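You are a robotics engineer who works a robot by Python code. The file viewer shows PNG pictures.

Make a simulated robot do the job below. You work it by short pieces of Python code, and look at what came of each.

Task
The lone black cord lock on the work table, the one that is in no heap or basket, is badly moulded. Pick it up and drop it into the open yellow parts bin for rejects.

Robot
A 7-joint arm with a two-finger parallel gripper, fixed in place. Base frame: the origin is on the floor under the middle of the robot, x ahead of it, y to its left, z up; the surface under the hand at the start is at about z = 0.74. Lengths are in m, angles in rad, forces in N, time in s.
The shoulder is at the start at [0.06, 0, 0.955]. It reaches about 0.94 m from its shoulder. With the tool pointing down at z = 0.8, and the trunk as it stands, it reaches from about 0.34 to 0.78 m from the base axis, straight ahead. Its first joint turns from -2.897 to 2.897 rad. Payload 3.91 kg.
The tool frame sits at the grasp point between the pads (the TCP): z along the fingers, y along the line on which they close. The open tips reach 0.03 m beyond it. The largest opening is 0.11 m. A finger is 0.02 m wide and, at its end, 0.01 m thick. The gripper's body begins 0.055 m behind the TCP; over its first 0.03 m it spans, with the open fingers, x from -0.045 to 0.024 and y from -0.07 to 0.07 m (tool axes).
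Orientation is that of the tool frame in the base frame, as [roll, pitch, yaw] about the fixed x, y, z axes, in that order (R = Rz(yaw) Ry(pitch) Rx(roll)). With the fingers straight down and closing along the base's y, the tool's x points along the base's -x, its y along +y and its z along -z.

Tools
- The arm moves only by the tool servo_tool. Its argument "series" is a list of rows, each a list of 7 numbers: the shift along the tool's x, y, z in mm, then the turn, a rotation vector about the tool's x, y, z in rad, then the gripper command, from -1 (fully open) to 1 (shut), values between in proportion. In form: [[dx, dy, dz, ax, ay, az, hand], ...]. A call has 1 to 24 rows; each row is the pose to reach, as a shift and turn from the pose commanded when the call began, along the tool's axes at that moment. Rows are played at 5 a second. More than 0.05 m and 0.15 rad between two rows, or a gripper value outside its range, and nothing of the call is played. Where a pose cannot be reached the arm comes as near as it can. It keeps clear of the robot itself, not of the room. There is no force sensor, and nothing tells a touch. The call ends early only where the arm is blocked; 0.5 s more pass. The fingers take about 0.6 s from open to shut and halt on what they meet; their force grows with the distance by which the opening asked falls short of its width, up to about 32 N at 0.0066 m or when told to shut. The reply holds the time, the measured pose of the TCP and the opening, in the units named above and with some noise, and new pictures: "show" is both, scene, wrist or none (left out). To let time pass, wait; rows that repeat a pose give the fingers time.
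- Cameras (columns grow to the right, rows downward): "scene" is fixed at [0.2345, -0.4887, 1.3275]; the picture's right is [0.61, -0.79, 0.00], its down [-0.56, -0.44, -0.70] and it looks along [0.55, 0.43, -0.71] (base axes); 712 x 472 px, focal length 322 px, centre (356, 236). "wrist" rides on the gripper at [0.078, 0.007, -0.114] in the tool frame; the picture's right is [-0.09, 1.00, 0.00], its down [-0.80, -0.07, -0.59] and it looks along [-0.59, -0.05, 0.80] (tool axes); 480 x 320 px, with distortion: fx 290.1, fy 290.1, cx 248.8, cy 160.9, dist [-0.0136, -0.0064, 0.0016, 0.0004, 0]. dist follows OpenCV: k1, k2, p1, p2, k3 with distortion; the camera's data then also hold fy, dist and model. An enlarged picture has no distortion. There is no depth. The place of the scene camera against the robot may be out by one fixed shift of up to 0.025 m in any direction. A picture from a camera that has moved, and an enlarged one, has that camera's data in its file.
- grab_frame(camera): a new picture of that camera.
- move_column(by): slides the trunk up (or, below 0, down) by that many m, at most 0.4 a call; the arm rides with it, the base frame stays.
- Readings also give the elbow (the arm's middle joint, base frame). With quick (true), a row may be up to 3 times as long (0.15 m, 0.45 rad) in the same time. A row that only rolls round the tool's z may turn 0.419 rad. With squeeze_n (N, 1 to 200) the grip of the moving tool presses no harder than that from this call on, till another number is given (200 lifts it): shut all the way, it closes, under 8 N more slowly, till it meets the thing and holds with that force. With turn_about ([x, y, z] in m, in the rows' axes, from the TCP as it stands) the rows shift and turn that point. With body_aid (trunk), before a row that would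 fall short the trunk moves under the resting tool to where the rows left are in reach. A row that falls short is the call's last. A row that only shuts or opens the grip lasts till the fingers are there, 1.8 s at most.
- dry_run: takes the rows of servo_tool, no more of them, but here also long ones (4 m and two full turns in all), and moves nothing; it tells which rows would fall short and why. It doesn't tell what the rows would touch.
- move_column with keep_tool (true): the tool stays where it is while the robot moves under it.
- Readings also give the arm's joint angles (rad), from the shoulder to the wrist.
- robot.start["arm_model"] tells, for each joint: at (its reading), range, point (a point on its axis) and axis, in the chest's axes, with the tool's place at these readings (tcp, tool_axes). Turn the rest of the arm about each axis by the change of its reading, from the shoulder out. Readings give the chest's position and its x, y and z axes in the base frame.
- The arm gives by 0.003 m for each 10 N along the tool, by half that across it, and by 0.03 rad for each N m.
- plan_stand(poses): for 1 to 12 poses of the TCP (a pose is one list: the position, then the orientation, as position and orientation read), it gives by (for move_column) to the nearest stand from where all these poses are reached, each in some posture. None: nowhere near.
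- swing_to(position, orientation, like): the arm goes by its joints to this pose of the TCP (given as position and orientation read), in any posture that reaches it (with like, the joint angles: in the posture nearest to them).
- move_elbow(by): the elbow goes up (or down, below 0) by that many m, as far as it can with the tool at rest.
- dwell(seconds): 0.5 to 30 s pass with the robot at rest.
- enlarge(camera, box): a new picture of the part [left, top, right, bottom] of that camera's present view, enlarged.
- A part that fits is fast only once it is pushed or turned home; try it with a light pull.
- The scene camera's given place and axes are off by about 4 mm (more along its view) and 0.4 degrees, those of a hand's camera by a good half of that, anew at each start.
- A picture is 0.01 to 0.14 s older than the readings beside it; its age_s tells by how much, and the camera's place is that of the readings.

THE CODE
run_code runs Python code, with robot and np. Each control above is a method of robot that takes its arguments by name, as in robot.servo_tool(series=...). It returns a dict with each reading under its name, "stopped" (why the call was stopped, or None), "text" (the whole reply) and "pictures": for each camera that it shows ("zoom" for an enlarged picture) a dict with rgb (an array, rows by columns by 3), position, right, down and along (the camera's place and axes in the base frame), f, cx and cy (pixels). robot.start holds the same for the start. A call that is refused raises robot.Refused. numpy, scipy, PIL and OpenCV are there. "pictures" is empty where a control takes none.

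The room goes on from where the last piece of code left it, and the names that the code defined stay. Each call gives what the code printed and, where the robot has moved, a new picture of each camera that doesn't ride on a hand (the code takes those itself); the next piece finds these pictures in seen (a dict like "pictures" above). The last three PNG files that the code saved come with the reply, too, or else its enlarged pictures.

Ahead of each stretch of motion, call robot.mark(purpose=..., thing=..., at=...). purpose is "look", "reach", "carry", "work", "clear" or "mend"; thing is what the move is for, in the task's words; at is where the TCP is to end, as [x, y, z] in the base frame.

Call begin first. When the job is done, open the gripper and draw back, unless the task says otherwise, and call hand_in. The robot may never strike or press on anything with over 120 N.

Request:
begin()

```text
The code runs in /workdir/runs/start0.
time: 0.0
position: [0.4183, 0.0658, 1.097]
orientation: [-3.141, 0.0, 3.141]
opening: 0.1101
joint angles: [-0.093, -0.061, 0.084, 1.838, 0.005, 1.365, 0.175]
elbow: [0.0746, 0.0054, 1.3379]
trunk travel left (down, up): [-0.4, 0.21]
chest position: [-0.0008, 0.0006, 0.9555]
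chest axes: [[1.0, 0.0, 0.0], [0.0, 1.0, -0.0001], [0.0, 0.0001, 1.0]]
at 0 s; pictures: scene
```

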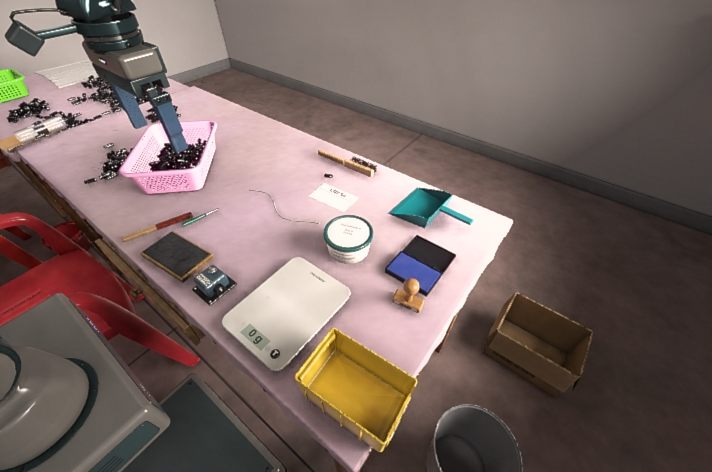

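```python
print(robot.start.keys())
for k,v in robot.start.items():
    if k!='pictures': print(k,v)
p=robot.start['pictures']['scene']
print({k:v for k,v in p.items() if k!='rgb'})
from PIL import Image
r=robot.enlarge(camera='scene',box=[290,135,400,215])
Image.fromarray(r['pictures']['zoom']['rgb']).save('a.png')
print({k:v for k,v in r['pictures']['zoom'].items() if k!='rgb'}, r['pictures']['zoom']['rgb'].shape)
r=robot.enlarge(camera='scene',box=[0,50,280,240])
Image.fromarray(r['pictures']['zoom']['rgb']).save('b.png')
r=robot.grab_frame(camera='wrist')
Image.fromarray(r['pictures']['wrist']['rgb']).save('c.png')
print({k:v for k,v in r['pictures']['wrist'].items() if k!='rgb'})
```

```text
dict_keys(['stopped', 'text', 'time', 'position', 'orientation', 'opening', 'joint angles', 'elbow', 'trunk travel left (down, up)', 'chest position', 'chest axes', 'pictures', 'arm_model'])
stopped None
text time: 0.0
position: [0.4183, 0.0658, 1.097]
orientation: [-3.141, 0.0, 3.141]
opening: 0.1101
joint angles: [-0.093, -0.061, 0.084, 1.838, 0.005, 1.365, 0.175]
elbow: [0.0746, 0.0054, 1.3379]
trunk travel left (down, up): [-0.4, 0.21]
chest position: [-0.0008, 0.0006, 0.9555]
chest axes: [[1.0, 0.0, 0.0], [0.0, 1.0, -0.0001], [0.0, 0.0001, 1.0]]
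time 0.0
position [0.4183, 0.0658, 1.097]
orientation [-3.141, 0.0, 3.141]
opening 0.1101
joint angles [-0.093, -0.061, 0.084, 1.838, 0.005, 1.365, 0.175]
elbow [0.0746, 0.0054, 1.3379]
trunk travel left (down, up) [-0.4, 0.21]
chest position [-0.0008, 0.0006, 0.9555]
chest axes [[1.0, 0.0, 0.0], [0.0, 1.0, -0.0001], [0.0, 0.0001, 1.0]]
arm_model {'at': [-0.0918, -0.06091, 0.08447, 1.83731, 0.00524, 1.3652, 0.17506], 'range': [[-2.86234, 2.86234], [-1.46608, 2.05949], [-2.56563, 2.56563], [0.03491, 2.56563], [-2.86234, 2.86234], [-2.00713, 2.00713], [-3.00197, 3.00197]], 'point': [[0.06, -0.0001, -0.1599], [0.06, -0.0001, 0.0001], [0.0531, -0.0007, 0.1139], [0.0741, 0.0044, 0.3817], [0.1896, 0.025, 0.3958], [0.4191, 0.0656, 0.3471], [0.419, 0.0656, 0.2771]], 'axis': [[0.0, 0.0001, -1.0], [-0.0916, 0.9958, 0.0001], [-0.0606, -0.0057, 0.9981], [-0.1751, 0.9845, -0.005], [0.964, 0.1704, -0.2043], [-0.1741, 0.9847, 0.0], [-0.0001, 0.0, -1.0]], 'slides': [False, False, False, False, False, False, False], 'tcp': [0.419, 0.0656, 0.1421], 'tool_axes': [[-1.0, 0.0, 0.0001], [0.0, 1.0, 0.0], [-0.0001, 0.0, -1.0]]}
{'position': array([ 0.2345, -0.4887,  1.3275]), 'right': array([ 0.6144, -0.789 ,  0.    ]), 'down': array([-0.5629, -0.4383, -0.7008]), 'along': array([ 0.5529,  0.4306, -0.7134]), 'f': 321.7, 'cx': 356.0, 'cy': 236.0, 'age_s': 0.045}
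{'position': array([ 0.2345, -0.4887,  1.3275]), 'right': array([ 0.6144, -0.789 ,  0.    ]), 'down': array([-0.5629, -0.4383, -0.7008]), 'along': array([ 0.5529,  0.4306, -0.7134]), 'f': 1898.1, 'cx': 420.9, 'cy': 595.9, 'age_s': 0.045} (472, 712, 3)
{'position': array([0.3397, 0.0721, 1.2115]), 'right': array([ 8.96e-02,  9.96e-01, -8.00e-04]), 'down': array([ 0.8014, -0.0716,  0.5939]), 'along': array([ 0.5915, -0.0539, -0.8046]), 'f': 290.1, 'cx': 248.8, 'cy': 160.9, 'fy': 290.1, 'dist': array([-0.0136, -0.0064,  0.0016,  0.0004,  0.    ]), 'model': 'radial', 'age_s': 0.027}
at 0 s; pictures: a.png, b.png, c.png
```

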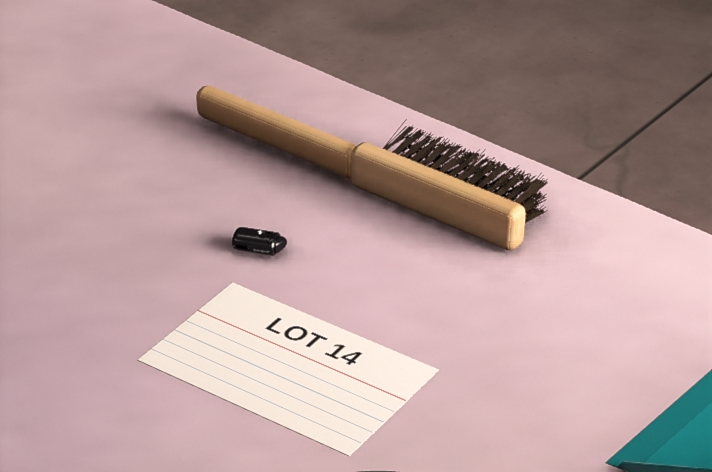

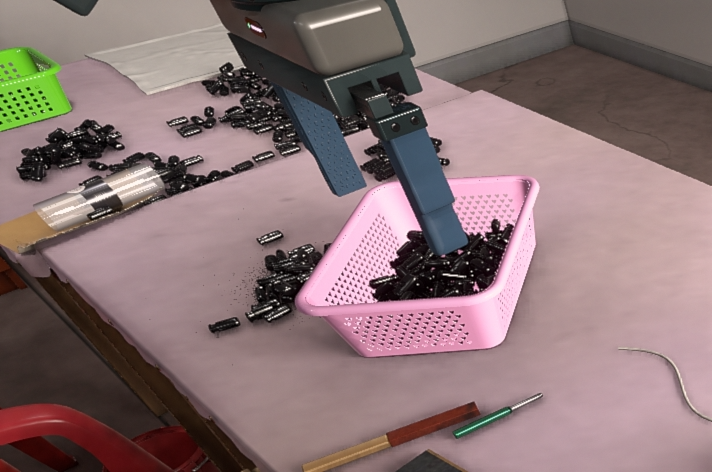

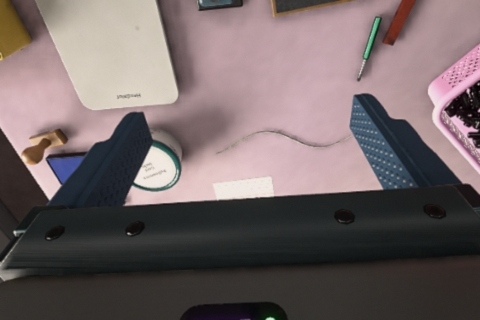

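```python
def ray(p,u,v):
    d=p['along']+p['right']*(u-p['cx'])/p['f']+p['down']*(v-p['cy'])/p.get('fy',p['f'])
    return d/np.linalg.norm(d)
def hit(p,u,v,z):
    d=ray(p,u,v); return p['position']+d*(z-p['position'][2])/d[2]
def proj(p,X):
    d=np.array(X)-p['position']; z=d@p['along']
    return np.array([p['cx']+p['f']*(d@p['right'])/z,p['cy']+p['f']*(d@p['down'])/z])
def tri(p1,uv1,p2,uv2):
    d1=ray(p1,*uv1);d2=ray(p2,*uv2)
    t=np.linalg.lstsq(np.c_[d1,-d2],p2['position']-p1['position'],rcond=None)[0]
    a=p1['position']+d1*t[0];b=p2['position']+d2*t[1]
    return (a+b)/2,np.linalg.norm(a-b)
def zoom(cam,box,name):
    z=robot.enlarge(camera=cam,box=box)['pictures']['zoom']
    Image.fromarray(z['rgb']).save(name); return z
S=robot.start['pictures']['scene']
z1=zoom('scene',[309,163,349,189],'a.png')
print(z1['f'],z1['cx'],z1['cy'],z1['rgb'].shape)
z2=zoom('scene',[270,310,450,460],'b.png')
print(z2['f'],z2['cx'],z2['cy'],z2['rgb'].shape)
z3=zoom('wrist',[150,100,380,220],'c.png')
print(z3['f'],z3['cx'],z3['cy'],z3['rgb'].shape)
print(hit(S,328.5,176,0.745))
for uv in [(334,328),(417,380),(382,450),(296,376)]: print(hit(S,*uv,0.80))
```

```text
5147.4 788.0 1196.0 (472, 712, 3)
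1012.3 343.4 -232.9 (472, 712, 3)
603.3 206.1 162.1 (320, 480, 3)
[0.83966309 0.09089994 0.745     ]
[ 0.43648251 -0.28134497  0.8       ]
[ 0.44888825 -0.44514852  0.8       ]
[ 0.33650717 -0.45504062  0.8       ]
[ 0.33464691 -0.28823525  0.8       ]
at 0 s; pictures: a.png, b.png, c.png
```

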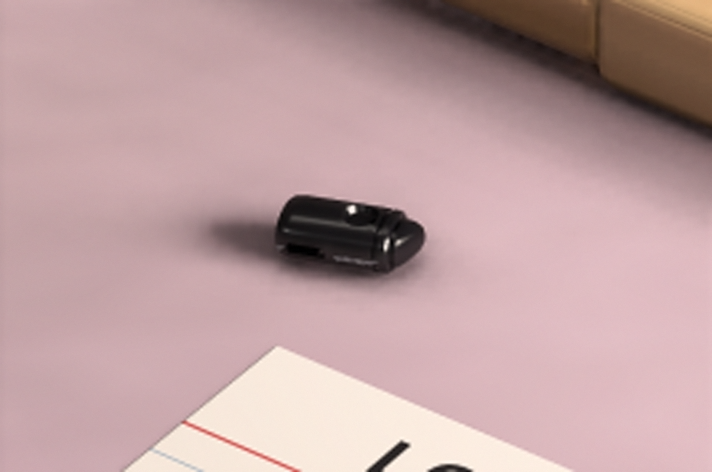

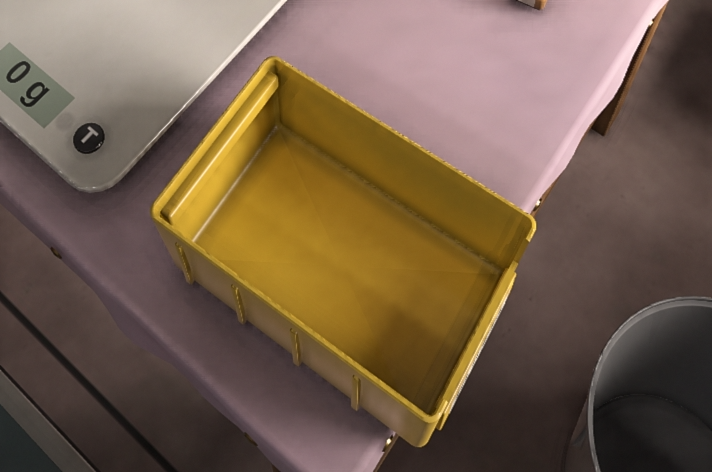

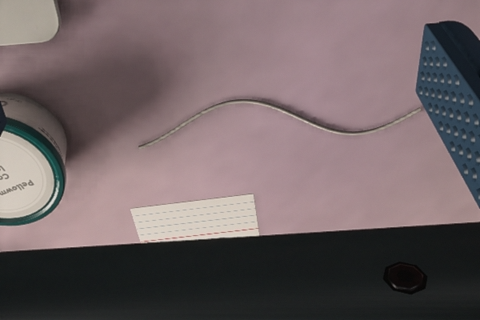

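```python
z0=zoom('scene',[290,135,400,215],'a.png')
W=robot.grab_frame(camera='wrist')['pictures']['wrist']
for a,b in [((138,359),(254,194)),((351,455),(131,209))]:
    print(tri(z0,a,z3,b), hit(z0,*a,0.74), hit(z3,*b,0.74))
for uv in [(277,232),(425,240),(350,235)]: print(hit(z1,*uv,0.746))
from scipy.spatial.transform import Rotation as Rot
def Rtool(yaw,tilt):
    # yaw about base z from the nominal down pose; tilt>0 leans the fingertips outward (+x)
    R0=np.array([[-1,0,0],[0,1,0],[0,0,-1.]])
    return Rot.from_euler('z',yaw).as_matrix()@Rot.from_euler('y',-tilt).as_matrix()@R0
def rpy(R): return list(Rot.from_matrix(R).as_euler('xyz'))
for yaw in [0,0.5,-0.5,-1.0,0.8]:
  for tilt in [0,0.2,0.4]:
    r=robot.plan_stand(poses=[[0.84,0.09,0.77]+rpy(Rtool(yaw,tilt)),[0.84,0.09,0.85]+rpy(Rtool(yaw,tilt))])
    print(yaw,tilt,r['text'])
z4=zoom('scene',[230,170,330,236],'b.png')
z5=zoom('scene',[60,120,200,213],'c.png')
```

```text
(array([0.7397646 , 0.08540213, 0.73073058]), np.float64(0.002362824345257217)) [0.73344206 0.07717987 0.74      ] [0.73054646 0.0851446  0.74      ]
(array([ 0.74957902, -0.04462851,  0.72993039]), np.float64(0.0027064441664364056)) [ 0.74265828 -0.05148757  0.74      ] [ 0.73927192 -0.041962    0.74      ]
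[0.83115384 0.10164629 0.746     ]
[0.84678003 0.0772469  0.746     ]
[0.83910551 0.0898083  0.746     ]
0 0 by: None
0 0.2 by: None
0 0.4 by: None
0.5 0 by: None
0.5 0.2 by: None
0.5 0.4 by: None
-0.5 0 by: None
-0.5 0.2 by: None
-0.5 0.4 by: None
-1.0 0 by: None
-1.0 0.2 by: None
-1.0 0.4 by: None
0.8 0 by: None
0.8 0.2 by: None
0.8 0.4 by: None
at 0 s; pictures: scene, a.png, b.png, c.png
```

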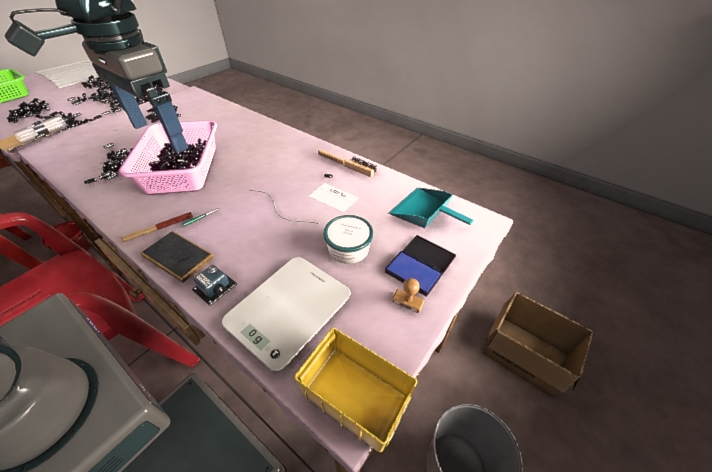

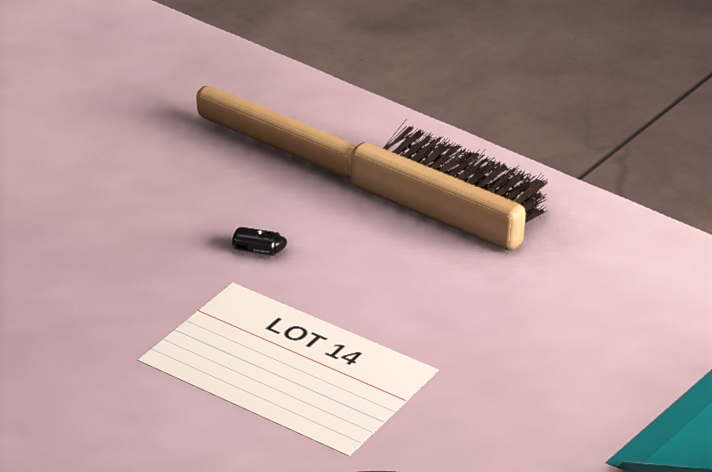

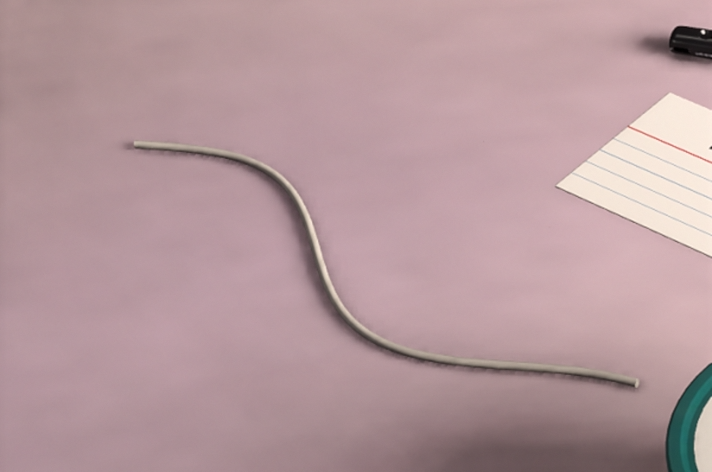

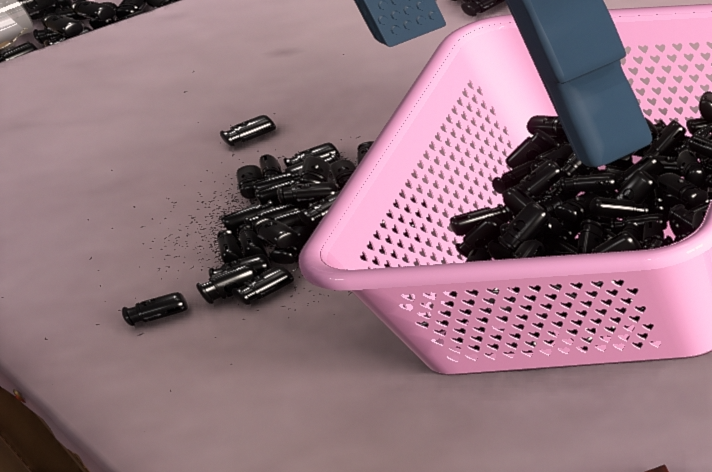

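```python
def cur(r):
    return np.array(r['position']),Rot.from_euler('xyz',r['orientation']).as_matrix()
def row(P0,R0,P,R,g):
    return list(R0.T@(np.array(P)-P0)*1000)+list(Rot.from_matrix(R0.T@R).as_rotvec())+[g]
P0,R0=cur(robot.start)
for tilt in [0.3,0.4,0.5,0.6,0.7]:
  for yaw in [0.1,0.5]:
    R=Rtool(yaw,tilt)
    P=np.array([0.845,0.095,0.76])
    r=robot.dry_run(series=[row(P0,R0,P-0.08*R[:,2],R,0),row(P0,R0,P,R,0)])
    print(tilt,yaw,r['text'],'|',robot.plan_stand(poses=[list(P)+rpy(R)])['text'])
```

```text
0.3 0.1 every row is in reach | by: None
0.3 0.5 every row is in reach | by: None
0.4 0.1 every row is in reach | by: None
0.4 0.5 every row is in reach | by: None
0.5 0.1 every row is in reach | by: 0.0
0.5 0.5 every row is in reach | by: None
0.6 0.1 every row is in reach | by: 0.0
0.6 0.5 every row is in reach | by: 0.0
0.7 0.1 every row is in reach | by: 0.0
0.7 0.5 every row is in reach | by: 0.0
at 0 s; pictures: scene
```

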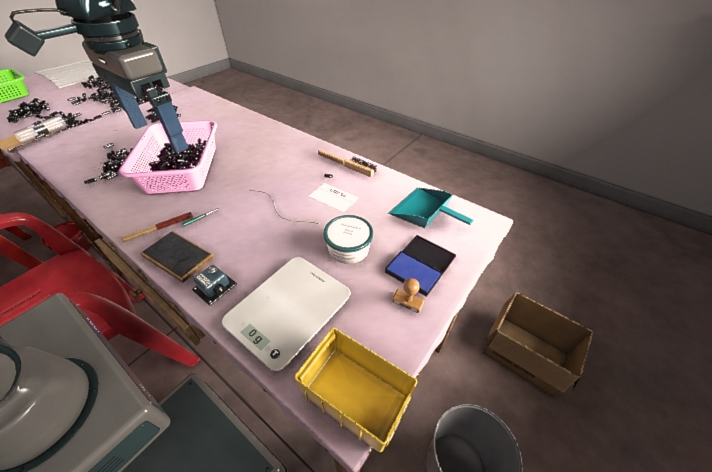

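```python
for a,b in [((297,195),(400,207)),((285,263),(385,274)),((280,228),(425,244))]:
    A=hit(z1,*a,0.738);B=hit(z1,*b,0.738);print(A,B,np.degrees(np.arctan2(*(B-A)[[1,0]])),np.linalg.norm(B-A))
d=np.linalg.norm(hit(z1,350,235,0.738)-z1['position']); print('diam',68/z1['f']*d)
za=zoom('scene',[90,60,220,165],'a.png')
zb=zoom('wrist',[330,80,480,200],'b.png')
zc=zoom('wrist',[30,95,180,215],'c.png')
for z in (za,zb,zc): print(z['f'],z['cx'],z['cy'],z['rgb'].shape)
```

```text
[0.85121334 0.11507851 0.738     ] [0.86065832 0.09625214 0.738     ] -63.35760876272259 0.021062758678855396
[0.83256059 0.10157392 0.738     ] [0.84179993 0.08376041 0.738     ] -62.58555745131709 0.020067058931273956
[0.84073497 0.1102075  0.738     ] [0.85418276 0.08415379 0.738     ] -62.69919201205134 0.029319594696687608
diam 0.013646757185073726
1446.2 1259.5 791.2 (472, 712, 3)
763.2 -175.2 216.6 (320, 480, 3)
764.8 622.9 176.5 (320, 480, 3)
at 0 s; pictures: a.png, b.png, c.png
```

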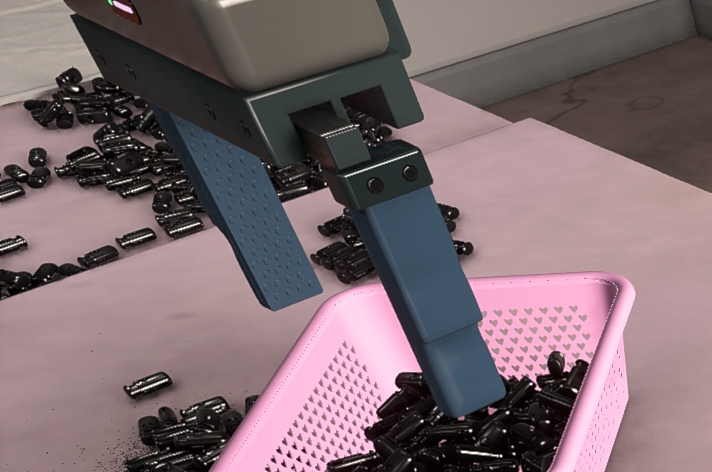

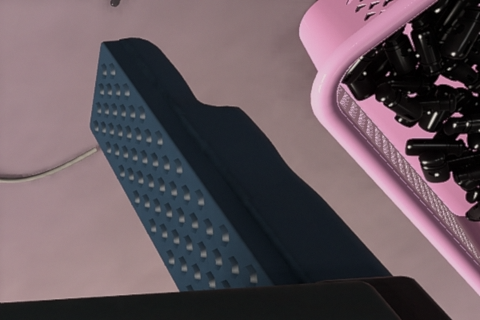

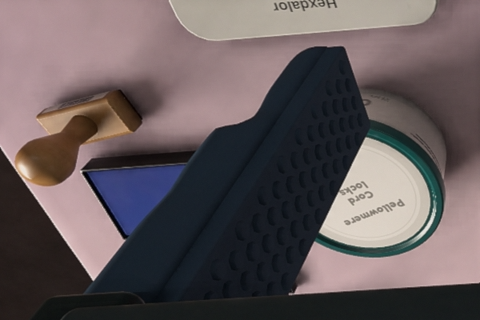

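```python
for sx in (0.01,-0.01):
  for sy in (0.055,-0.055):
    X=P0+R0@np.array([sx,sy,0.03])
    print(sx,sy,proj(zb if sy>0 else zc,X).round(1),proj(za,X).round(1))
# inner tip corners as seen
for z,uv,sy in [(zb,(103,41),.055),(zb,(90,127),.055),(zc,(344,46),-.055),(zc,(370,122),-.055)]:
    d=R0.T@ray(z,*uv);o=R0.T@(z['position']-P0); print(o+d*(sy-o[1])/d[1], o+d*(0.03-o[2])/d[2])
O=np.array([0.848,0.097,0.738])
for yawd,tilt in [(-63,0.9),(-50,0.7),(-45,0.6),(-40,0.6),(-40,0.5),(-35,0.5),(-35,0.45),(27,0.35),(27,0.45)]:
    R=Rtool(np.radians(yawd),tilt); P=O-0.024*R[:,2]
    r=robot.dry_run(series=[row(P0,R0,P-0.08*R[:,2],R,0),row(P0,R0,P,R,0)])
    w=P-0.205*R[:,2]
    print(yawd,tilt,np.linalg.norm(w-[0.06,0,0.955]).round(3),r['text'])
```

```text
0.01 0.055 [95.7 46.8] [265.8 306.7]
0.01 -0.055 [361.1  50.1] [423.4 400.7]
-0.01 0.055 [ 84.6 132.5] [317.6 287. ]
-0.01 -0.055 [387.  130.1] [476.6 377.1]
[0.0128735  0.055      0.02625575] [0.01112505 0.05629848 0.03      ]
[-0.00696183  0.055       0.0271022 ] [-0.00871283  0.05599893  0.03      ]
[ 0.01466058 -0.055       0.02265583] [ 0.01123677 -0.05827617  0.03      ]
[-0.00327794 -0.055       0.0228146 ] [-0.00756253 -0.05820163  0.03      ]
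-63 0.9 0.755 would fall short: row 1, 2 (row 1: the arm is stretched; short by 0.013 m and 0.035 rad; no clear posture reaches the last pose from here; it does with the tool turned by [0.14, -0.297, 0.401] rad about the base axes; with body_aid the robot looks for a place from which the rows are in reach)
-50 0.7 0.725 every row is in reach
-45 0.6 0.722 every row is in reach
-40 0.6 0.713 every row is in reach
-40 0.5 0.724 every row is in reach
-35 0.5 0.716 every row is in reach
-35 0.45 0.723 every row is in reach
27 0.35 0.721 every row is in reach
27 0.45 0.701 every row is in reach
at 0 s; pictures: scene
```

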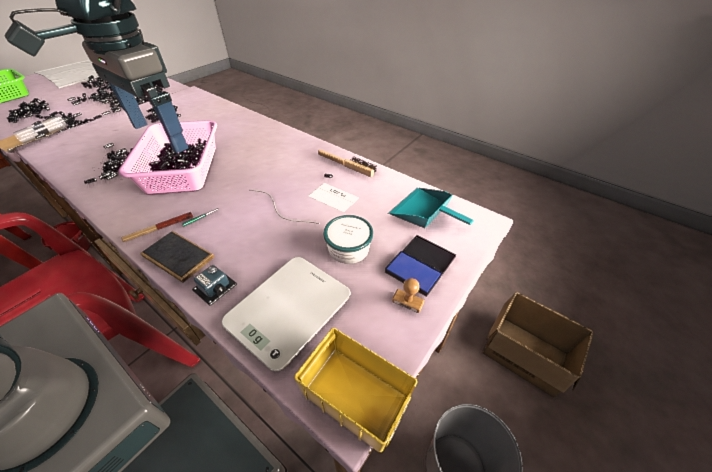

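```python
from scipy.spatial.transform import Slerp
def gcmd(w): return float(np.clip(1-2*w/0.11,-1,1))
def ease(n):
    t=np.arange(1,n+1)/n; return 0.5*t+0.5*(3*t**2-2*t**3)
def line(P0,R0,P1,R1,g0,g1,n):
    sl=Slerp([0,1],Rot.from_matrix([R0,R1]))
    return [row(P0,R0,P0+(P1-P0)*s,sl(min(s,1)).as_matrix(),g0+(g1-g0)*s) for s in ease(n)]
Rg=Rtool(np.radians(-45),0.62)
corner=np.array([0.845,0.101,0.734])
Pg=corner-Rg@np.array([0.01,0,0.03])
Ppre=Pg-0.075*Rg[:,2]
print(Pg,Ppre)
rows=line(P0,R0,Ppre,Rg,-1,gcmd(0.044),14)
a=np.array(rows);print(np.linalg.norm(np.diff(a[:,:3],axis=0),axis=1).max())
d=robot.dry_run(series=rows+[row(P0,R0,Pg,Rg,0)]);print(d['text'])
if 'every row' in d['text']:
    robot.mark(purpose='reach',thing='lone black cord lock',at=list(map(float,Ppre)))
    r=robot.servo_tool(series=rows,show='wrist');print(r['text'])
    Pc,Rc=Ppre.copy(),Rg.copy()
    r1=robot.grab_frame(camera='wrist');W1=r1['pictures']['wrist'];Image.fromarray(W1['rgb']).save('a.png')
    print(r1['text'],proj(W1,O))
```

```text
[0.83842937 0.10757063 0.76422671] [0.80761533 0.13838467 0.82526759]
42.70753814469926
every row is in reach
time: 3.3
position: [0.8069, 0.1388, 0.8257]
orientation: [-3.141, 0.621, 2.36]
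opening: 0.0442
joint angles: [-0.401, 1.138, -0.209, 0.805, -0.443, 0.967, 1.332]
elbow: [0.3958, 0.1357, 1.0812]
joints allow a turn about the tool's z of: [1.92, -4.538]
trunk travel left (down, up): [-0.4, 0.21]
chest position: [-0.0009, 0.0006, 0.9556]
chest axes: [[1.0, 0.0, 0.0002], [0.0, 1.0, -0.0001], [-0.0002, 0.0001, 1.0]]
taken [247.70683744  67.29871368]
at 3 s; pictures: scene, a.png
```

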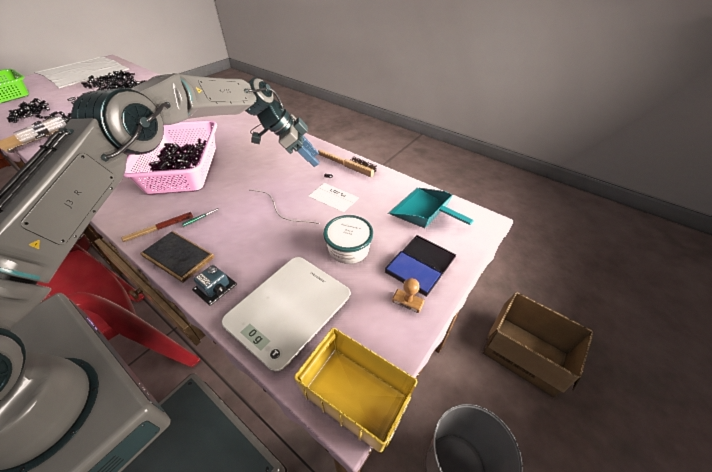

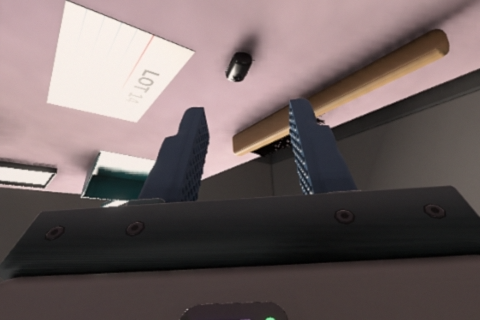

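```python
P1,R1=cur(r)
y1=zoom('wrist',[199,40,279,94],'a.png')
y2=zoom('wrist',[30,0,220,127],'b.png')
y3=zoom('wrist',[170,85,335,195],'c.png')
for z in (y1,y2,y3): print({k:v for k,v in z.items() if k!='rgb'})
```

```text
{'position': array([0.7204, 0.2339, 0.8737]), 'right': array([0.7522, 0.657 , 0.0506]), 'down': array([ 0.1681, -0.2657,  0.9492]), 'along': array([ 0.6372, -0.7055, -0.3103]), 'f': 1701.8, 'cx': 297.8, 'cy': 712.9, 'age_s': 0.042}
{'position': array([0.7204, 0.2339, 0.8737]), 'right': array([0.7522, 0.657 , 0.0506]), 'down': array([ 0.1681, -0.2657,  0.9492]), 'along': array([ 0.6372, -0.7055, -0.3103]), 'f': 710.1, 'cx': 548.6, 'cy': 402.9, 'age_s': 0.042}
{'position': array([0.7204, 0.2339, 0.8737]), 'right': array([0.7522, 0.657 , 0.0506]), 'down': array([ 0.1681, -0.2657,  0.9492]), 'along': array([ 0.6372, -0.7055, -0.3103]), 'f': 841.7, 'cx': 229.2, 'cy': 220.9, 'age_s': 0.042}
at 3 s; pictures: a.png, b.png, c.png
```

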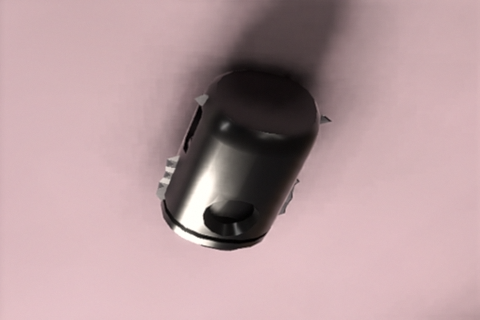

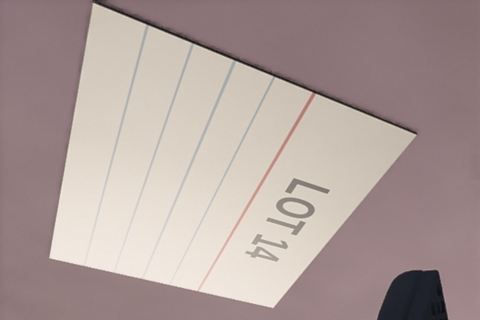

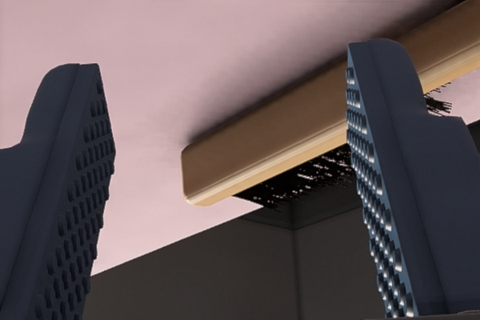

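```python
y4=zoom('scene',[280,130,370,190],'a.png')
print({k:v for k,v in y4.items() if k!='rgb'})
for sx in (0.01,-0.01):
  for sy in (0.0221,-0.0221,-0.0321):
    X=P1+R1@np.array([sx,sy,0.03])
    print(sx,sy,proj(y3,X).round(1),proj(y4,X).round(1))
```

```text
{'position': array([ 0.2345, -0.4887,  1.3275]), 'right': array([ 0.6144, -0.789 ,  0.    ]), 'down': array([-0.5629, -0.4383, -0.7008]), 'along': array([ 0.5529,  0.4306, -0.7134]), 'f': 2530.8, 'cx': 599.9, 'cy': 833.9, 'age_s': 0.093}
0.01 0.0221 [345.4  40. ] [247.  213.4]
0.01 -0.0221 [106.9  59.4] [250.6 276.5]
0.01 -0.0321 [53.8 63.7] [251.4 291.3]
-0.01 0.0221 [346.  134.2] [286.4 184.1]
-0.01 -0.0221 [124.2 150.9] [291.2 246.7]
-0.01 -0.0321 [ 74.8 154.7] [292.4 261.4]
at 3 s; pictures: a.png
```

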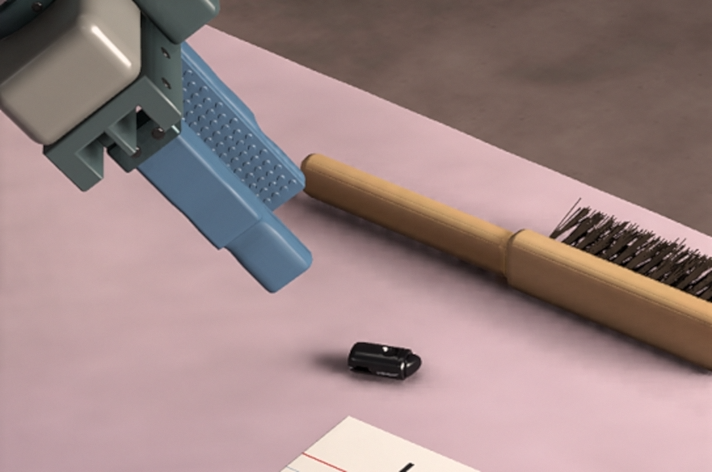

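```python
from scipy.optimize import least_squares
def adj(p,dt,dr,Rt=None):
    q=dict(p)
    if Rt is not None: dt=Rt@dt; dr=Rt@dr
    M=Rot.from_rotvec(dr).as_matrix()
    q['position']=p['position']+dt
    for k in('right','down','along'): q[k]=M@p[k]
    return q
def unpack(x): return x[0:3],x[3:6],x[6:9],x[9:12],x[12],x[13],x[14:22].reshape(4,2),x[22:25],x[25]
def res(x):
    wt,wr,st,sr,e,zt,C,H,tz=unpack(x)
    out=list(wt/0.0025)+list(wr/0.004)+list(st/0.015)+list(sr/0.006)+[(e-0.0005)/0.0007,(tz-0.0295)/0.0006]
    Wc=lambda p,R:adj(p,wt,wr,R); Sc=lambda p:adj(p,st,sr)
    def ob(p,X,uv,s): out.extend((proj(p,X)-np.array(uv))/s)
    F=lambda P,R,sx,sy,w,th=0:P+R@np.array([sx*0.0097,sy*(w/2+e+th),tz])
    ob(Wc(zb,R0),F(P0,R0,1,1,.1101),(103,41),2);ob(Wc(zb,R0),F(P0,R0,-1,1,.1101),(90,127),3)
    ob(Wc(zc,R0),F(P0,R0,1,-1,.1101),(344,46),2);ob(Wc(zc,R0),F(P0,R0,-1,-1,.1101),(370,122),3)
    for sx,sy,uv in [(1,1,(348,43)),(-1,1,(346,135)),(1,-1,(98,64)),(-1,-1,(115,150))]:
        ob(Wc(y3,R1),F(P1,R1,sx,sy,.0442),uv,2 if sx>0 else 4)
    ob(Sc(za),F(P0,R0,1,1,.1101),(273,310),2);ob(Sc(za),F(P0,R0,-1,1,.1101),(323,291),2)
    ob(Sc(y4),F(P1,R1,-1,1,.0442),(305,188),3)
    ob(Sc(y4),F(P1,R1,1,-1,.0442,.009),(272,294),4);ob(Sc(y4),F(P1,R1,-1,-1,.0442,.009),(313,262),4)
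    for i,(a,b,c) in enumerate([((93,2),(138,359),(254,194)),((50,257),(351,455),(131,209)),((417,133),(233,283),None),((274,307),(438,370),None)]):
        X=np.r_[C[i],zt]
        ob(Wc(y2,R1),X,a,2);ob(Sc(z0),X,b,1.5)
        if c: ob(Wc(z3,R0),X,c,1.2)
    ob(Wc(y1,R1),H,(229,214),4);ob(Sc(z1),H,(360,215),4)
    return np.array(out)
x0=np.r_[np.zeros(12),0.0005,0.735,0.74,0.085,0.75,-0.04,0.81,0.09,0.82,-0.04,0.845,0.095,0.745,0.03]
s=least_squares(res,x0,x_scale=0.001)
wt,wr,st,sr,e,zt,C,H,tz=unpack(s.x)
np.set_printoptions(precision=4,suppress=True)
print(wt,wr,st,sr,e,zt,C,H,tz,sep='\n');print(s.fun.round(1))
print(np.sqrt(np.diag(np.linalg.inv(s.jac.T@s.jac))))
print([np.linalg.norm(C[i]-C[j]) for i,j in[(0,1),(2,3),(0,2),(1,3)]])
Y1=adj(y1,wt,wr,R1);Z1=adj(z1,st,sr)
for uv in [(265,105),(213,205)]: print('w',hit(Y1,*uv,zt+0.006))
for uv in [(285,229),(385,240),(425,244)]: print('s',hit(Z1,*uv,zt+0.006))
```

```text
[-0.0015  0.001   0.0025]
[ 0.0019 -0.003  -0.0002]
[ 0.0031  0.0123 -0.0007]
[-0.0018  0.002   0.0011]
0.0008366369253421978
0.7406218663264462
[[ 0.7319  0.0852]
 [ 0.7412 -0.0417]
 [ 0.8074  0.0908]
 [ 0.8164 -0.0355]]
[0.8384 0.0968 0.7509]
0.029313873548099473
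[-0.6  0.4  1.   0.5 -0.7 -0.1  0.2  0.8 -0.  -0.3  0.3  0.2  0.5 -0.3
 -0.5  2.2  0.2  1.1  1.6  1.9  1.3  2.3 -0.  -2.3  0.6 -0.8 -1.5 -2.6
 -0.5 -0.2 -0.2  0.   0.2 -0.2 -0.1 -0.3 -0.2  0.4 -0.4  1.1  0.1 -0.4
  0.5  0.3 -0.   0.1  0.   0.5 -0.4 -0.  -0.2  0.3 -0.1 -0.1  0.1 -0.2
 -0.3 -0.3  0.2 -0.4  0.   0.  -0.   0. ]
[0.0004 0.0004 0.001  0.0027 0.0022 0.0021 0.0022 0.0051 0.0022 0.0045
 0.0017 0.0043 0.0003 0.0008 0.0007 0.0008 0.0008 0.0011 0.0007 0.0008
 0.0008 0.0012 0.0008 0.0008 0.0009 0.0006]
[np.float64(0.1273200067234609), np.float64(0.1266454544883276), np.float64(0.0756324175735605), np.float64(0.07539056814046032)]
w [0.8324 0.111  0.7466]
w [0.8396 0.0923 0.7466]
s [0.8305 0.1094 0.7466]
s [0.8396 0.0918 0.7466]
s [0.8433 0.0849 0.7466]
at 3 s; pictures: none, as the robot has not moved
```

```python
Rg=Rtool(np.radians(-50),0.62)
corner=np.array([0.8345,0.1018,0.7413])
Pg=corner-Rg@np.array([0.01,0,0.03])
print(Pg, np.linalg.norm(Pg-0.205*Rg[:,2]-[0.06,0,0.955]))
n=6
t=np.arange(1,n+1)/n; ss=np.array([0.16,0.42,0.68,0.86,0.96,1.0])
sl=Slerp([0,1],Rot.from_matrix([R1,Rg]))
rows=[row(P1,R1,P1+(Pg-P1)*u,sl(min(1,u*1.15)).as_matrix(),gcmd(0.044+(0.036-0.044)*min(1,u*1.5))) for u in ss]
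d=robot.dry_run(series=rows);print(d['text'])
if 'every row' in d['text']:
    robot.mark(purpose='reach',thing='lone black cord lock',at=list(map(float,Pg)))
    r=robot.servo_tool(series=rows,show='wrist');print(r['text'])
    P2,R2=cur(r);print('corner',P2+R2@np.array([0.01,0,0.03]), R2[:,1])
    y5=zoom('wrist',[180,80,315,170],'a.png')
    y6=zoom('scene',[300,150,360,190],'b.png')
```

```text
[0.8285 0.1089 0.7715] 0.7205241138126951
every row is in reach
time: 4.8
position: [0.8313, 0.1082, 0.7709]
orientation: [-3.139, 0.617, 2.263]
opening: 0.0359
joint angles: [-0.337, 1.337, -0.218, 0.55, -0.414, 1.056, 1.36]
elbow: [0.4199, 0.1158, 1.0059]
joints allow a turn about the tool's z of: [1.745, -4.538]
trunk travel left (down, up): [-0.4, 0.21]
chest position: [-0.0006, 0.0006, 0.9555]
chest axes: [[1.0, 0.0, -0.0002], [0.0, 1.0, -0.0001], [0.0002, 0.0001, 1.0]]
corner [0.8371 0.1011 0.7406] [ 0.7708  0.6371 -0.0021]
at 5 s; pictures: scene, a.png, b.png
```

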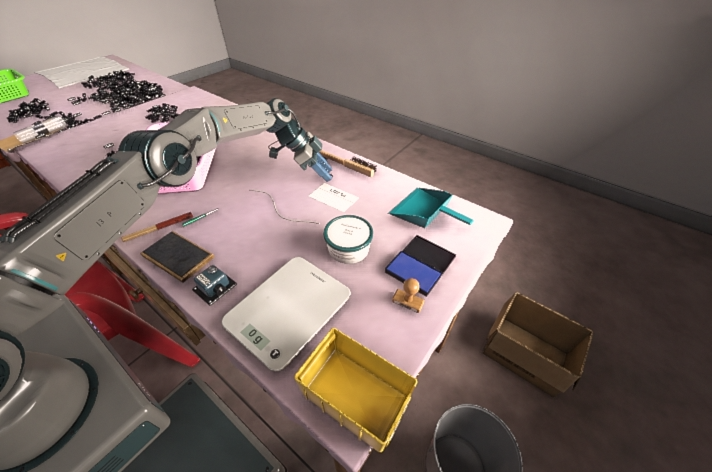

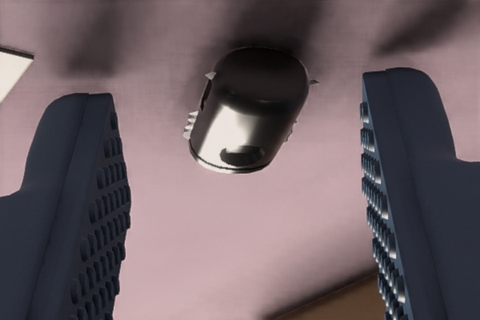

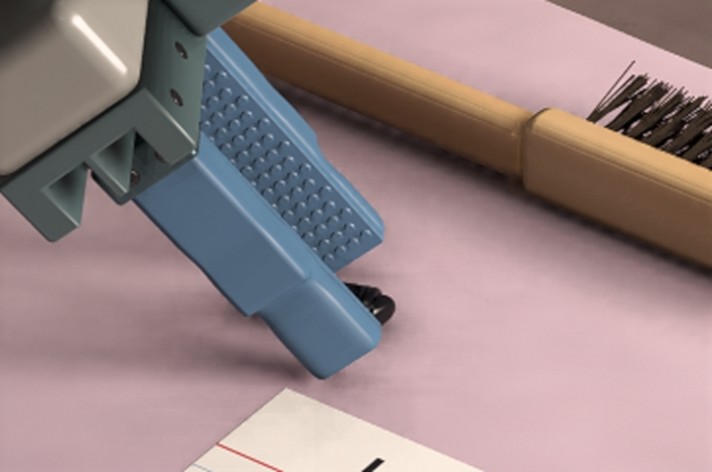

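```python
Y5=adj(y5,wt,wr,R2)
for a,b in [((329,120),(318,82)),((196,99),(205,75)),((229,214),(241,156))]:
    X,err=tri(Y1,a,Y5,b);print(X,round(err,4),R2.T@(X-P2))
for uv,sy in [((113,93),-1),((363,72),1)]:
    d=R2.T@ray(Y5,*uv);o=R2.T@(Y5['position']-P2);Xt=o+d*(sy*(0.018+e)-o[1])/d[1];print(Xt,P2+R2@Xt)
```

```text
[0.8413 0.1124 0.7455] 0.0004 [0.0121 0.0105 0.0225]
[0.8265 0.1059 0.7455] 0.0001 [ 0.0157 -0.0051  0.02  ]
[0.8377 0.0979 0.7519] 0.0005 [ 0.0012 -0.0016  0.0225]
[ 0.0126 -0.0188  0.0231] [0.8187 0.0938 0.7448]
[0.003  0.0188 0.044 ] [0.8604 0.1024 0.7333]
at 5 s; pictures: none, as the robot has not moved
```

```python
robot.mark(purpose='reach',thing='lone black cord lock',at=list(map(float,P2)))
r=robot.servo_tool(series=[[0,0,0,0,0,0,1]],squeeze_n=15,show='wrist');print(r['text'])
P3,R3=cur(r)
y7=zoom('wrist',[180,80,315,170],'a.png')
y8=zoom('scene',[300,150,360,190],'b.png')
```

```text
time: 6.4
position: [0.8312, 0.1085, 0.771]
orientation: [-3.137, 0.617, 2.263]
opening: 0.0141
joint angles: [-0.337, 1.337, -0.218, 0.548, -0.414, 1.056, 1.358]
elbow: [0.4199, 0.1158, 1.0059]
joints allow a turn about the tool's z of: [1.745, -4.538]
trunk travel left (down, up): [-0.4, 0.21]
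chest position: [-0.0007, 0.0007, 0.9555]
chest axes: [[1.0, 0.0, -0.0001], [0.0, 1.0, -0.0002], [0.0001, 0.0002, 1.0]]
at 6 s; pictures: scene, a.png, b.png
```

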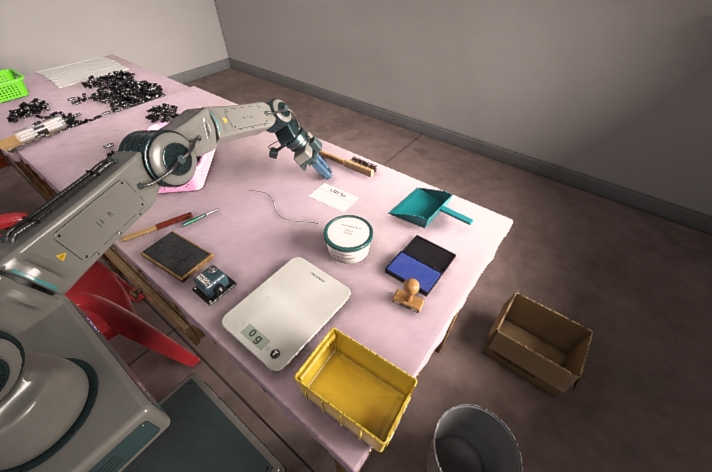

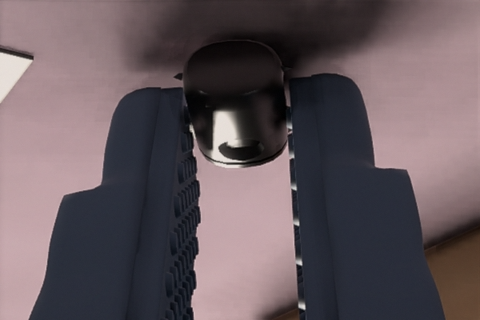

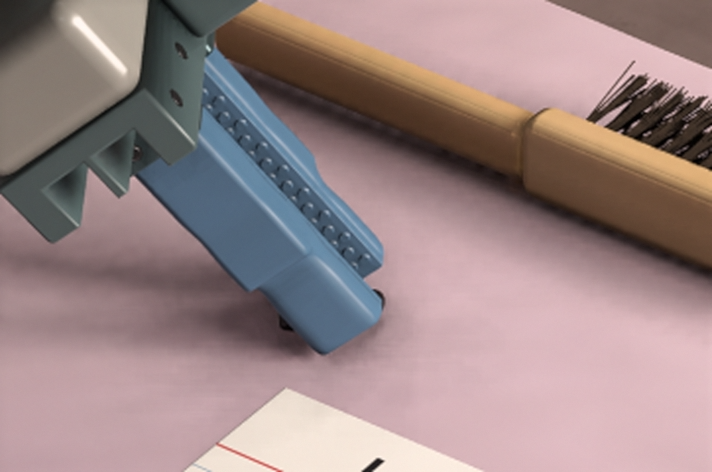

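```python
Z2=adj(z2,st,sr)
fl=hit(Z2,279,125,0.743);print('floor',fl,hit(Z2,501,270,0.743),hit(Z2,195,243,0.743))
for h in (0.79,0.80,0.81,0.82):
    cs=np.array([hit(Z2,*uv,h) for uv in [(272,57),(536,220),(424,447),(152,213)]]);print(h,cs[:,:2].round(3).tolist(),cs.mean(0))
Sa=adj(S,st,sr)
print('tub',hit(Sa,349,232,0.80),'stamp',hit(Sa,411,286,0.81))
from scipy.interpolate import CubicSpline
def path(pts,n):
    pts=np.array(pts);d=np.r_[0,np.cumsum(np.linalg.norm(np.diff(pts,axis=0),axis=1))]
    from scipy.interpolate import PchipInterpolator
    cs=PchipInterpolator(d/d[-1],pts); t=np.arange(1,n+1)/n
    u=0.3*t+0.7*(3*t**2-2*t**3)
    return cs(u),u
B=np.array([0.39,-0.353,0.87])
Rb=Rtool(np.radians(-50),0.15)
pts,u=path([P3,P3+[-0.018,0.003,0.05],[0.74,0.05,0.895],[0.58,-0.14,0.92],[0.43,-0.31,0.905],B],21)
sl=Slerp([0,1],Rot.from_matrix([R3,Rb]))
rows=[row(P3,R3,p,sl(np.clip((k-0.05)/0.85,0,1)).as_matrix(),1) for p,k in zip(pts,u)]
print(pts, np.linalg.norm(np.diff(pts,axis=0),axis=1).max())
print(robot.dry_run(series=rows)['text'])
```

```text
floor [ 0.4272 -0.2795  0.743 ] [ 0.4391 -0.4277  0.743 ] [ 0.3471 -0.287   0.743 ]
0.79 [[0.441, -0.266], [0.455, -0.433], [0.338, -0.444], [0.335, -0.274]] [ 0.3921 -0.3542  0.79  ]
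0.8 [[0.437, -0.27], [0.451, -0.434], [0.336, -0.445], [0.334, -0.278]] [ 0.3892 -0.3565  0.8   ]
0.81 [[0.433, -0.273], [0.447, -0.435], [0.334, -0.445], [0.332, -0.282]] [ 0.3864 -0.3588  0.81  ]
0.82 [[0.429, -0.277], [0.443, -0.435], [0.332, -0.446], [0.33, -0.286]] [ 0.3835 -0.361   0.82  ]
tub [ 0.6436 -0.139   0.8   ] stamp [ 0.5942 -0.3341  0.81  ]
[[ 0.8274  0.1103  0.785 ]
 [ 0.8209  0.1113  0.8042]
 [ 0.8108  0.1113  0.8252]
 [ 0.795   0.103   0.8487]
 [ 0.7733  0.0836  0.8731]
 [ 0.748   0.0579  0.8917]
 [ 0.7223  0.0321  0.9001]
 [ 0.695   0.0014  0.9068]
 [ 0.6663 -0.0334  0.9125]
 [ 0.6366 -0.0706  0.9167]
 [ 0.6067 -0.1081  0.9193]
 [ 0.5768 -0.1437  0.92  ]
 [ 0.547  -0.1781  0.9193]
 [ 0.5178 -0.2116  0.9176]
 [ 0.4902 -0.2429  0.9149]
 [ 0.465  -0.2712  0.9115]
 [ 0.4428 -0.2959  0.9077]
 [ 0.4241 -0.3164  0.9029]
 [ 0.4091 -0.3326  0.8911]
 [ 0.3977 -0.3448  0.8787]
 [ 0.39   -0.353   0.87  ]] 0.048054026448938775
every row is in reach
at 6 s; pictures: scene
```

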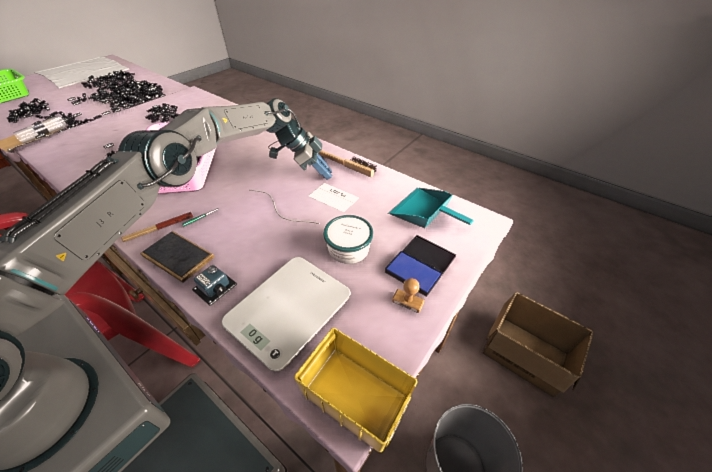

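```python
B=np.array([0.384,-0.349,0.80])
Rb=Rtool(np.radians(-50),0.1)
def path2(pts,n,ramp=0.14):
    from scipy.interpolate import PchipInterpolator
    pts=np.array(pts);d=np.r_[0,np.cumsum(np.linalg.norm(np.diff(pts,axis=0),axis=1))]
    q=PchipInterpolator(d/d[-1],pts)(np.linspace(0,1,600))
    L=np.r_[0,np.cumsum(np.linalg.norm(np.diff(q,axis=0),axis=1))]
    t=(np.arange(n)+0.5)/n; v=np.minimum(1,np.minimum(0.15+t/ramp*0.85,0.1+(1-t)/ramp*0.9)); u=np.cumsum(v)/v.sum()
    return np.c_[[np.interp(u*L[-1],L,q[:,i]) for i in range(3)]].T,u
pts,u=path2([P3,P3+[-0.018,0.002,0.05],[0.74,0.04,0.89],[0.58,-0.14,0.915],[0.43,-0.30,0.905],[0.388,-0.344,0.865],B],24)
sl=Slerp([0,1],Rot.from_matrix([R3,Rb]))
rows=[row(P3,R3,p,sl(np.clip((k-0.06)/0.78,0,1)).as_matrix(),1) for p,k in zip(pts,u)]
print(pts, np.linalg.norm(np.diff(pts,axis=0),axis=1).max())
d=robot.dry_run(series=rows);print(d['text'])
if 'every row' in d['text']:
    robot.mark(purpose='carry',thing='lone black cord lock',at=list(map(float,B)))
    r=robot.servo_tool(series=rows,show='wrist');print(r['text'])
    P4,R4=cur(r)
    Image.fromarray(r['pictures']['wrist']['rgb']).save('a.png')
    zoom('scene',[270,310,450,460],'b.png')
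```

```text
[[ 0.8286  0.1094  0.7809]
 [ 0.8227  0.1103  0.7996]
 [ 0.8103  0.1101  0.8259]
 [ 0.79    0.0958  0.853 ]
 [ 0.7691  0.0729  0.8733]
 [ 0.7466  0.047   0.8875]
 [ 0.7216  0.0206  0.8953]
 [ 0.697  -0.0065  0.9013]
 [ 0.6727 -0.0342  0.9063]
 [ 0.6485 -0.0621  0.9102]
 [ 0.6242 -0.0901  0.9129]
 [ 0.5998 -0.118   0.9146]
 [ 0.5749 -0.1456  0.915 ]
 [ 0.5497 -0.1729  0.9146]
 [ 0.5244 -0.2001  0.9138]
 [ 0.4989 -0.2272  0.9124]
 [ 0.4735 -0.2541  0.9104]
 [ 0.448  -0.281   0.9076]
 [ 0.4226 -0.3077  0.9027]
 [ 0.3998 -0.3315  0.886 ]
 [ 0.3868 -0.3455  0.8557]
 [ 0.3846 -0.3482  0.8273]
 [ 0.3841 -0.3489  0.8087]
 [ 0.384  -0.349   0.8   ]] 0.037157400386576764
every row is in reach
time: 11.7
position: [0.3863, -0.3507, 0.7968]
orientation: [3.137, 0.103, 2.276]
opening: 0.0141
joint angles: [0.775, 0.527, -0.063, 1.998, 0.066, 0.513, -0.017]
elbow: [0.2181, -0.1592, 1.2637]
joints allow a turn about the tool's z of: [3.84, -4.014]
trunk travel left (down, up): [-0.4, 0.21]
chest position: [-0.0007, 0.0004, 0.9554]
chest axes: [[1.0, 0.0, -0.0001], [0.0, 1.0, 0.0001], [0.0001, -0.0001, 1.0]]
at 12 s; pictures: scene, a.png, b.png
```

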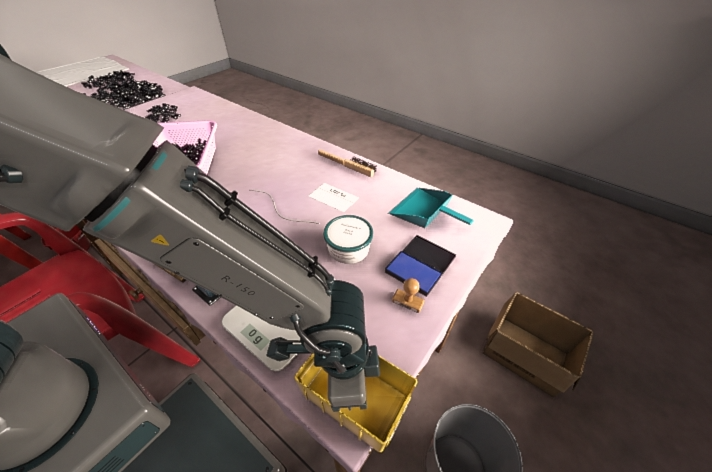

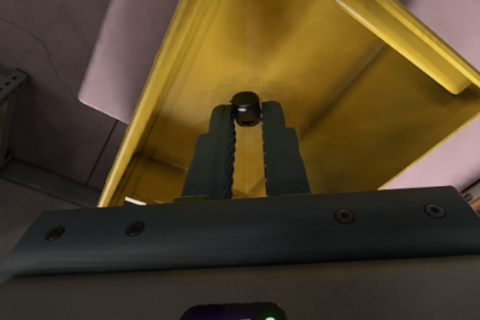

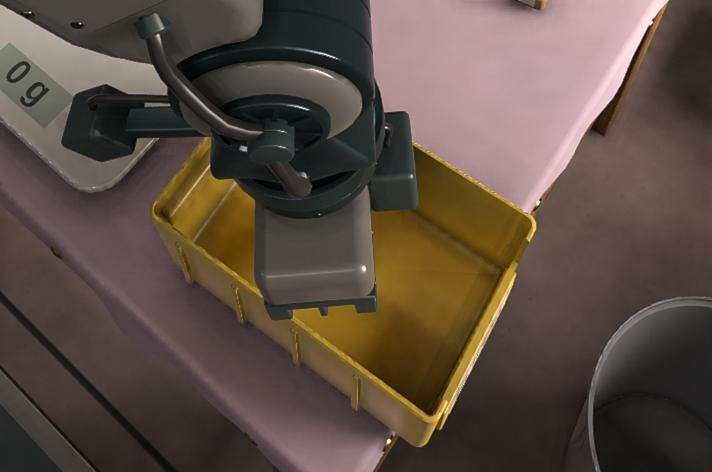

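```python
E=P4+np.array([0.01,0.02,0.16])
g=gcmd(0.04)
rows=[[0,0,0,0,0,0,g],[0,0,0,0,0,0,g]]
for dz,k,gg in [(0.015,0,g),(0.045,0,g),(0.08,0.1,g),(0.115,0.45,-0.3),(0.143,0.8,-0.8),(0.16,1,-1)]:
    rows.append(row(P4,R4,P4+np.array([0.01*k,0.02*k,dz]),R4,gg))
d=robot.dry_run(series=rows);print(d['text'])
if 'every row' in d['text']:
    robot.mark(purpose='clear',thing='lone black cord lock',at=list(map(float,E)))
    r=robot.servo_tool(series=rows,show='wrist');print(r['text'])
    Image.fromarray(r['pictures']['wrist']['rgb']).save('a.png')
    zoom('scene',[270,310,450,460],'b.png')
    zoom('wrist',[150,0,350,133],'c.png')
```

```text
every row is in reach
time: 14.0
position: [0.3948, -0.3317, 0.9565]
orientation: [3.137, 0.103, 2.276]
opening: 0.1099
joint angles: [0.7, 0.255, -0.089, 1.871, 0.024, 0.913, 0.066]
elbow: [0.1592, -0.0884, 1.314]
joints allow a turn about the tool's z of: [3.84, -4.014]
trunk travel left (down, up): [-0.4, 0.21]
chest position: [-0.0007, 0.0005, 0.9554]
chest axes: [[1.0, 0.0, -0.0001], [0.0, 1.0, 0.0], [0.0001, 0.0, 1.0]]
at 14 s; pictures: scene, a.png, b.png, c.png
```

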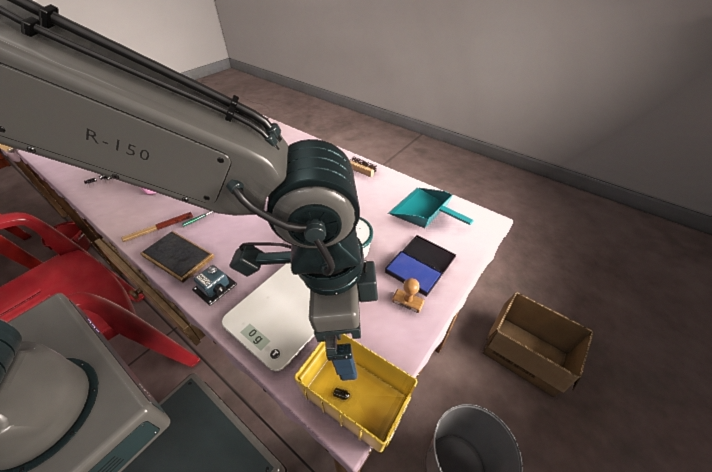

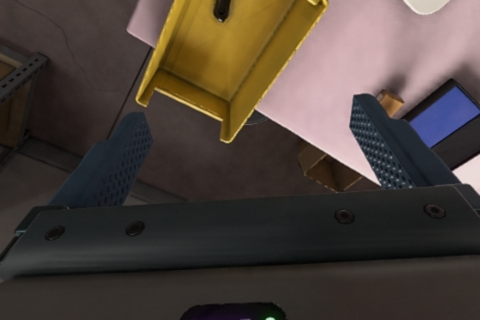

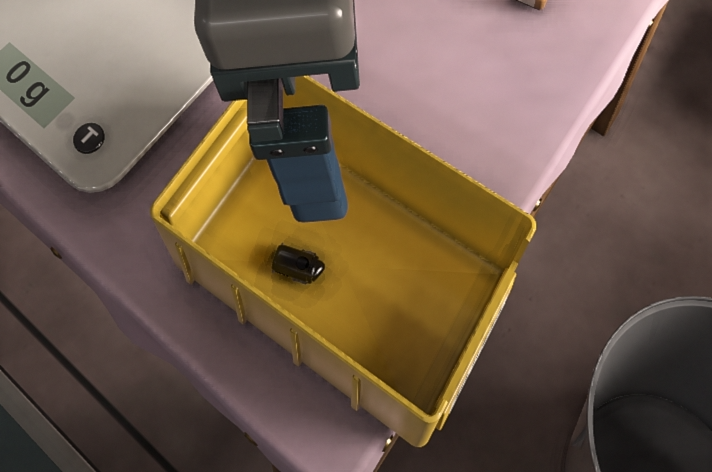

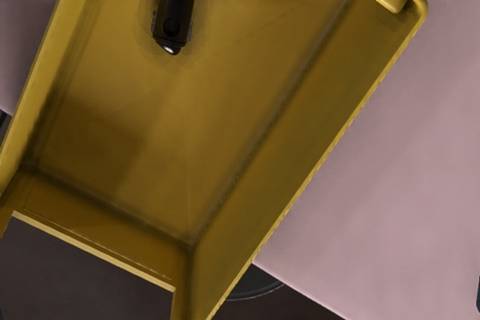

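Request:
hand_in()

```text
Handed in.
```

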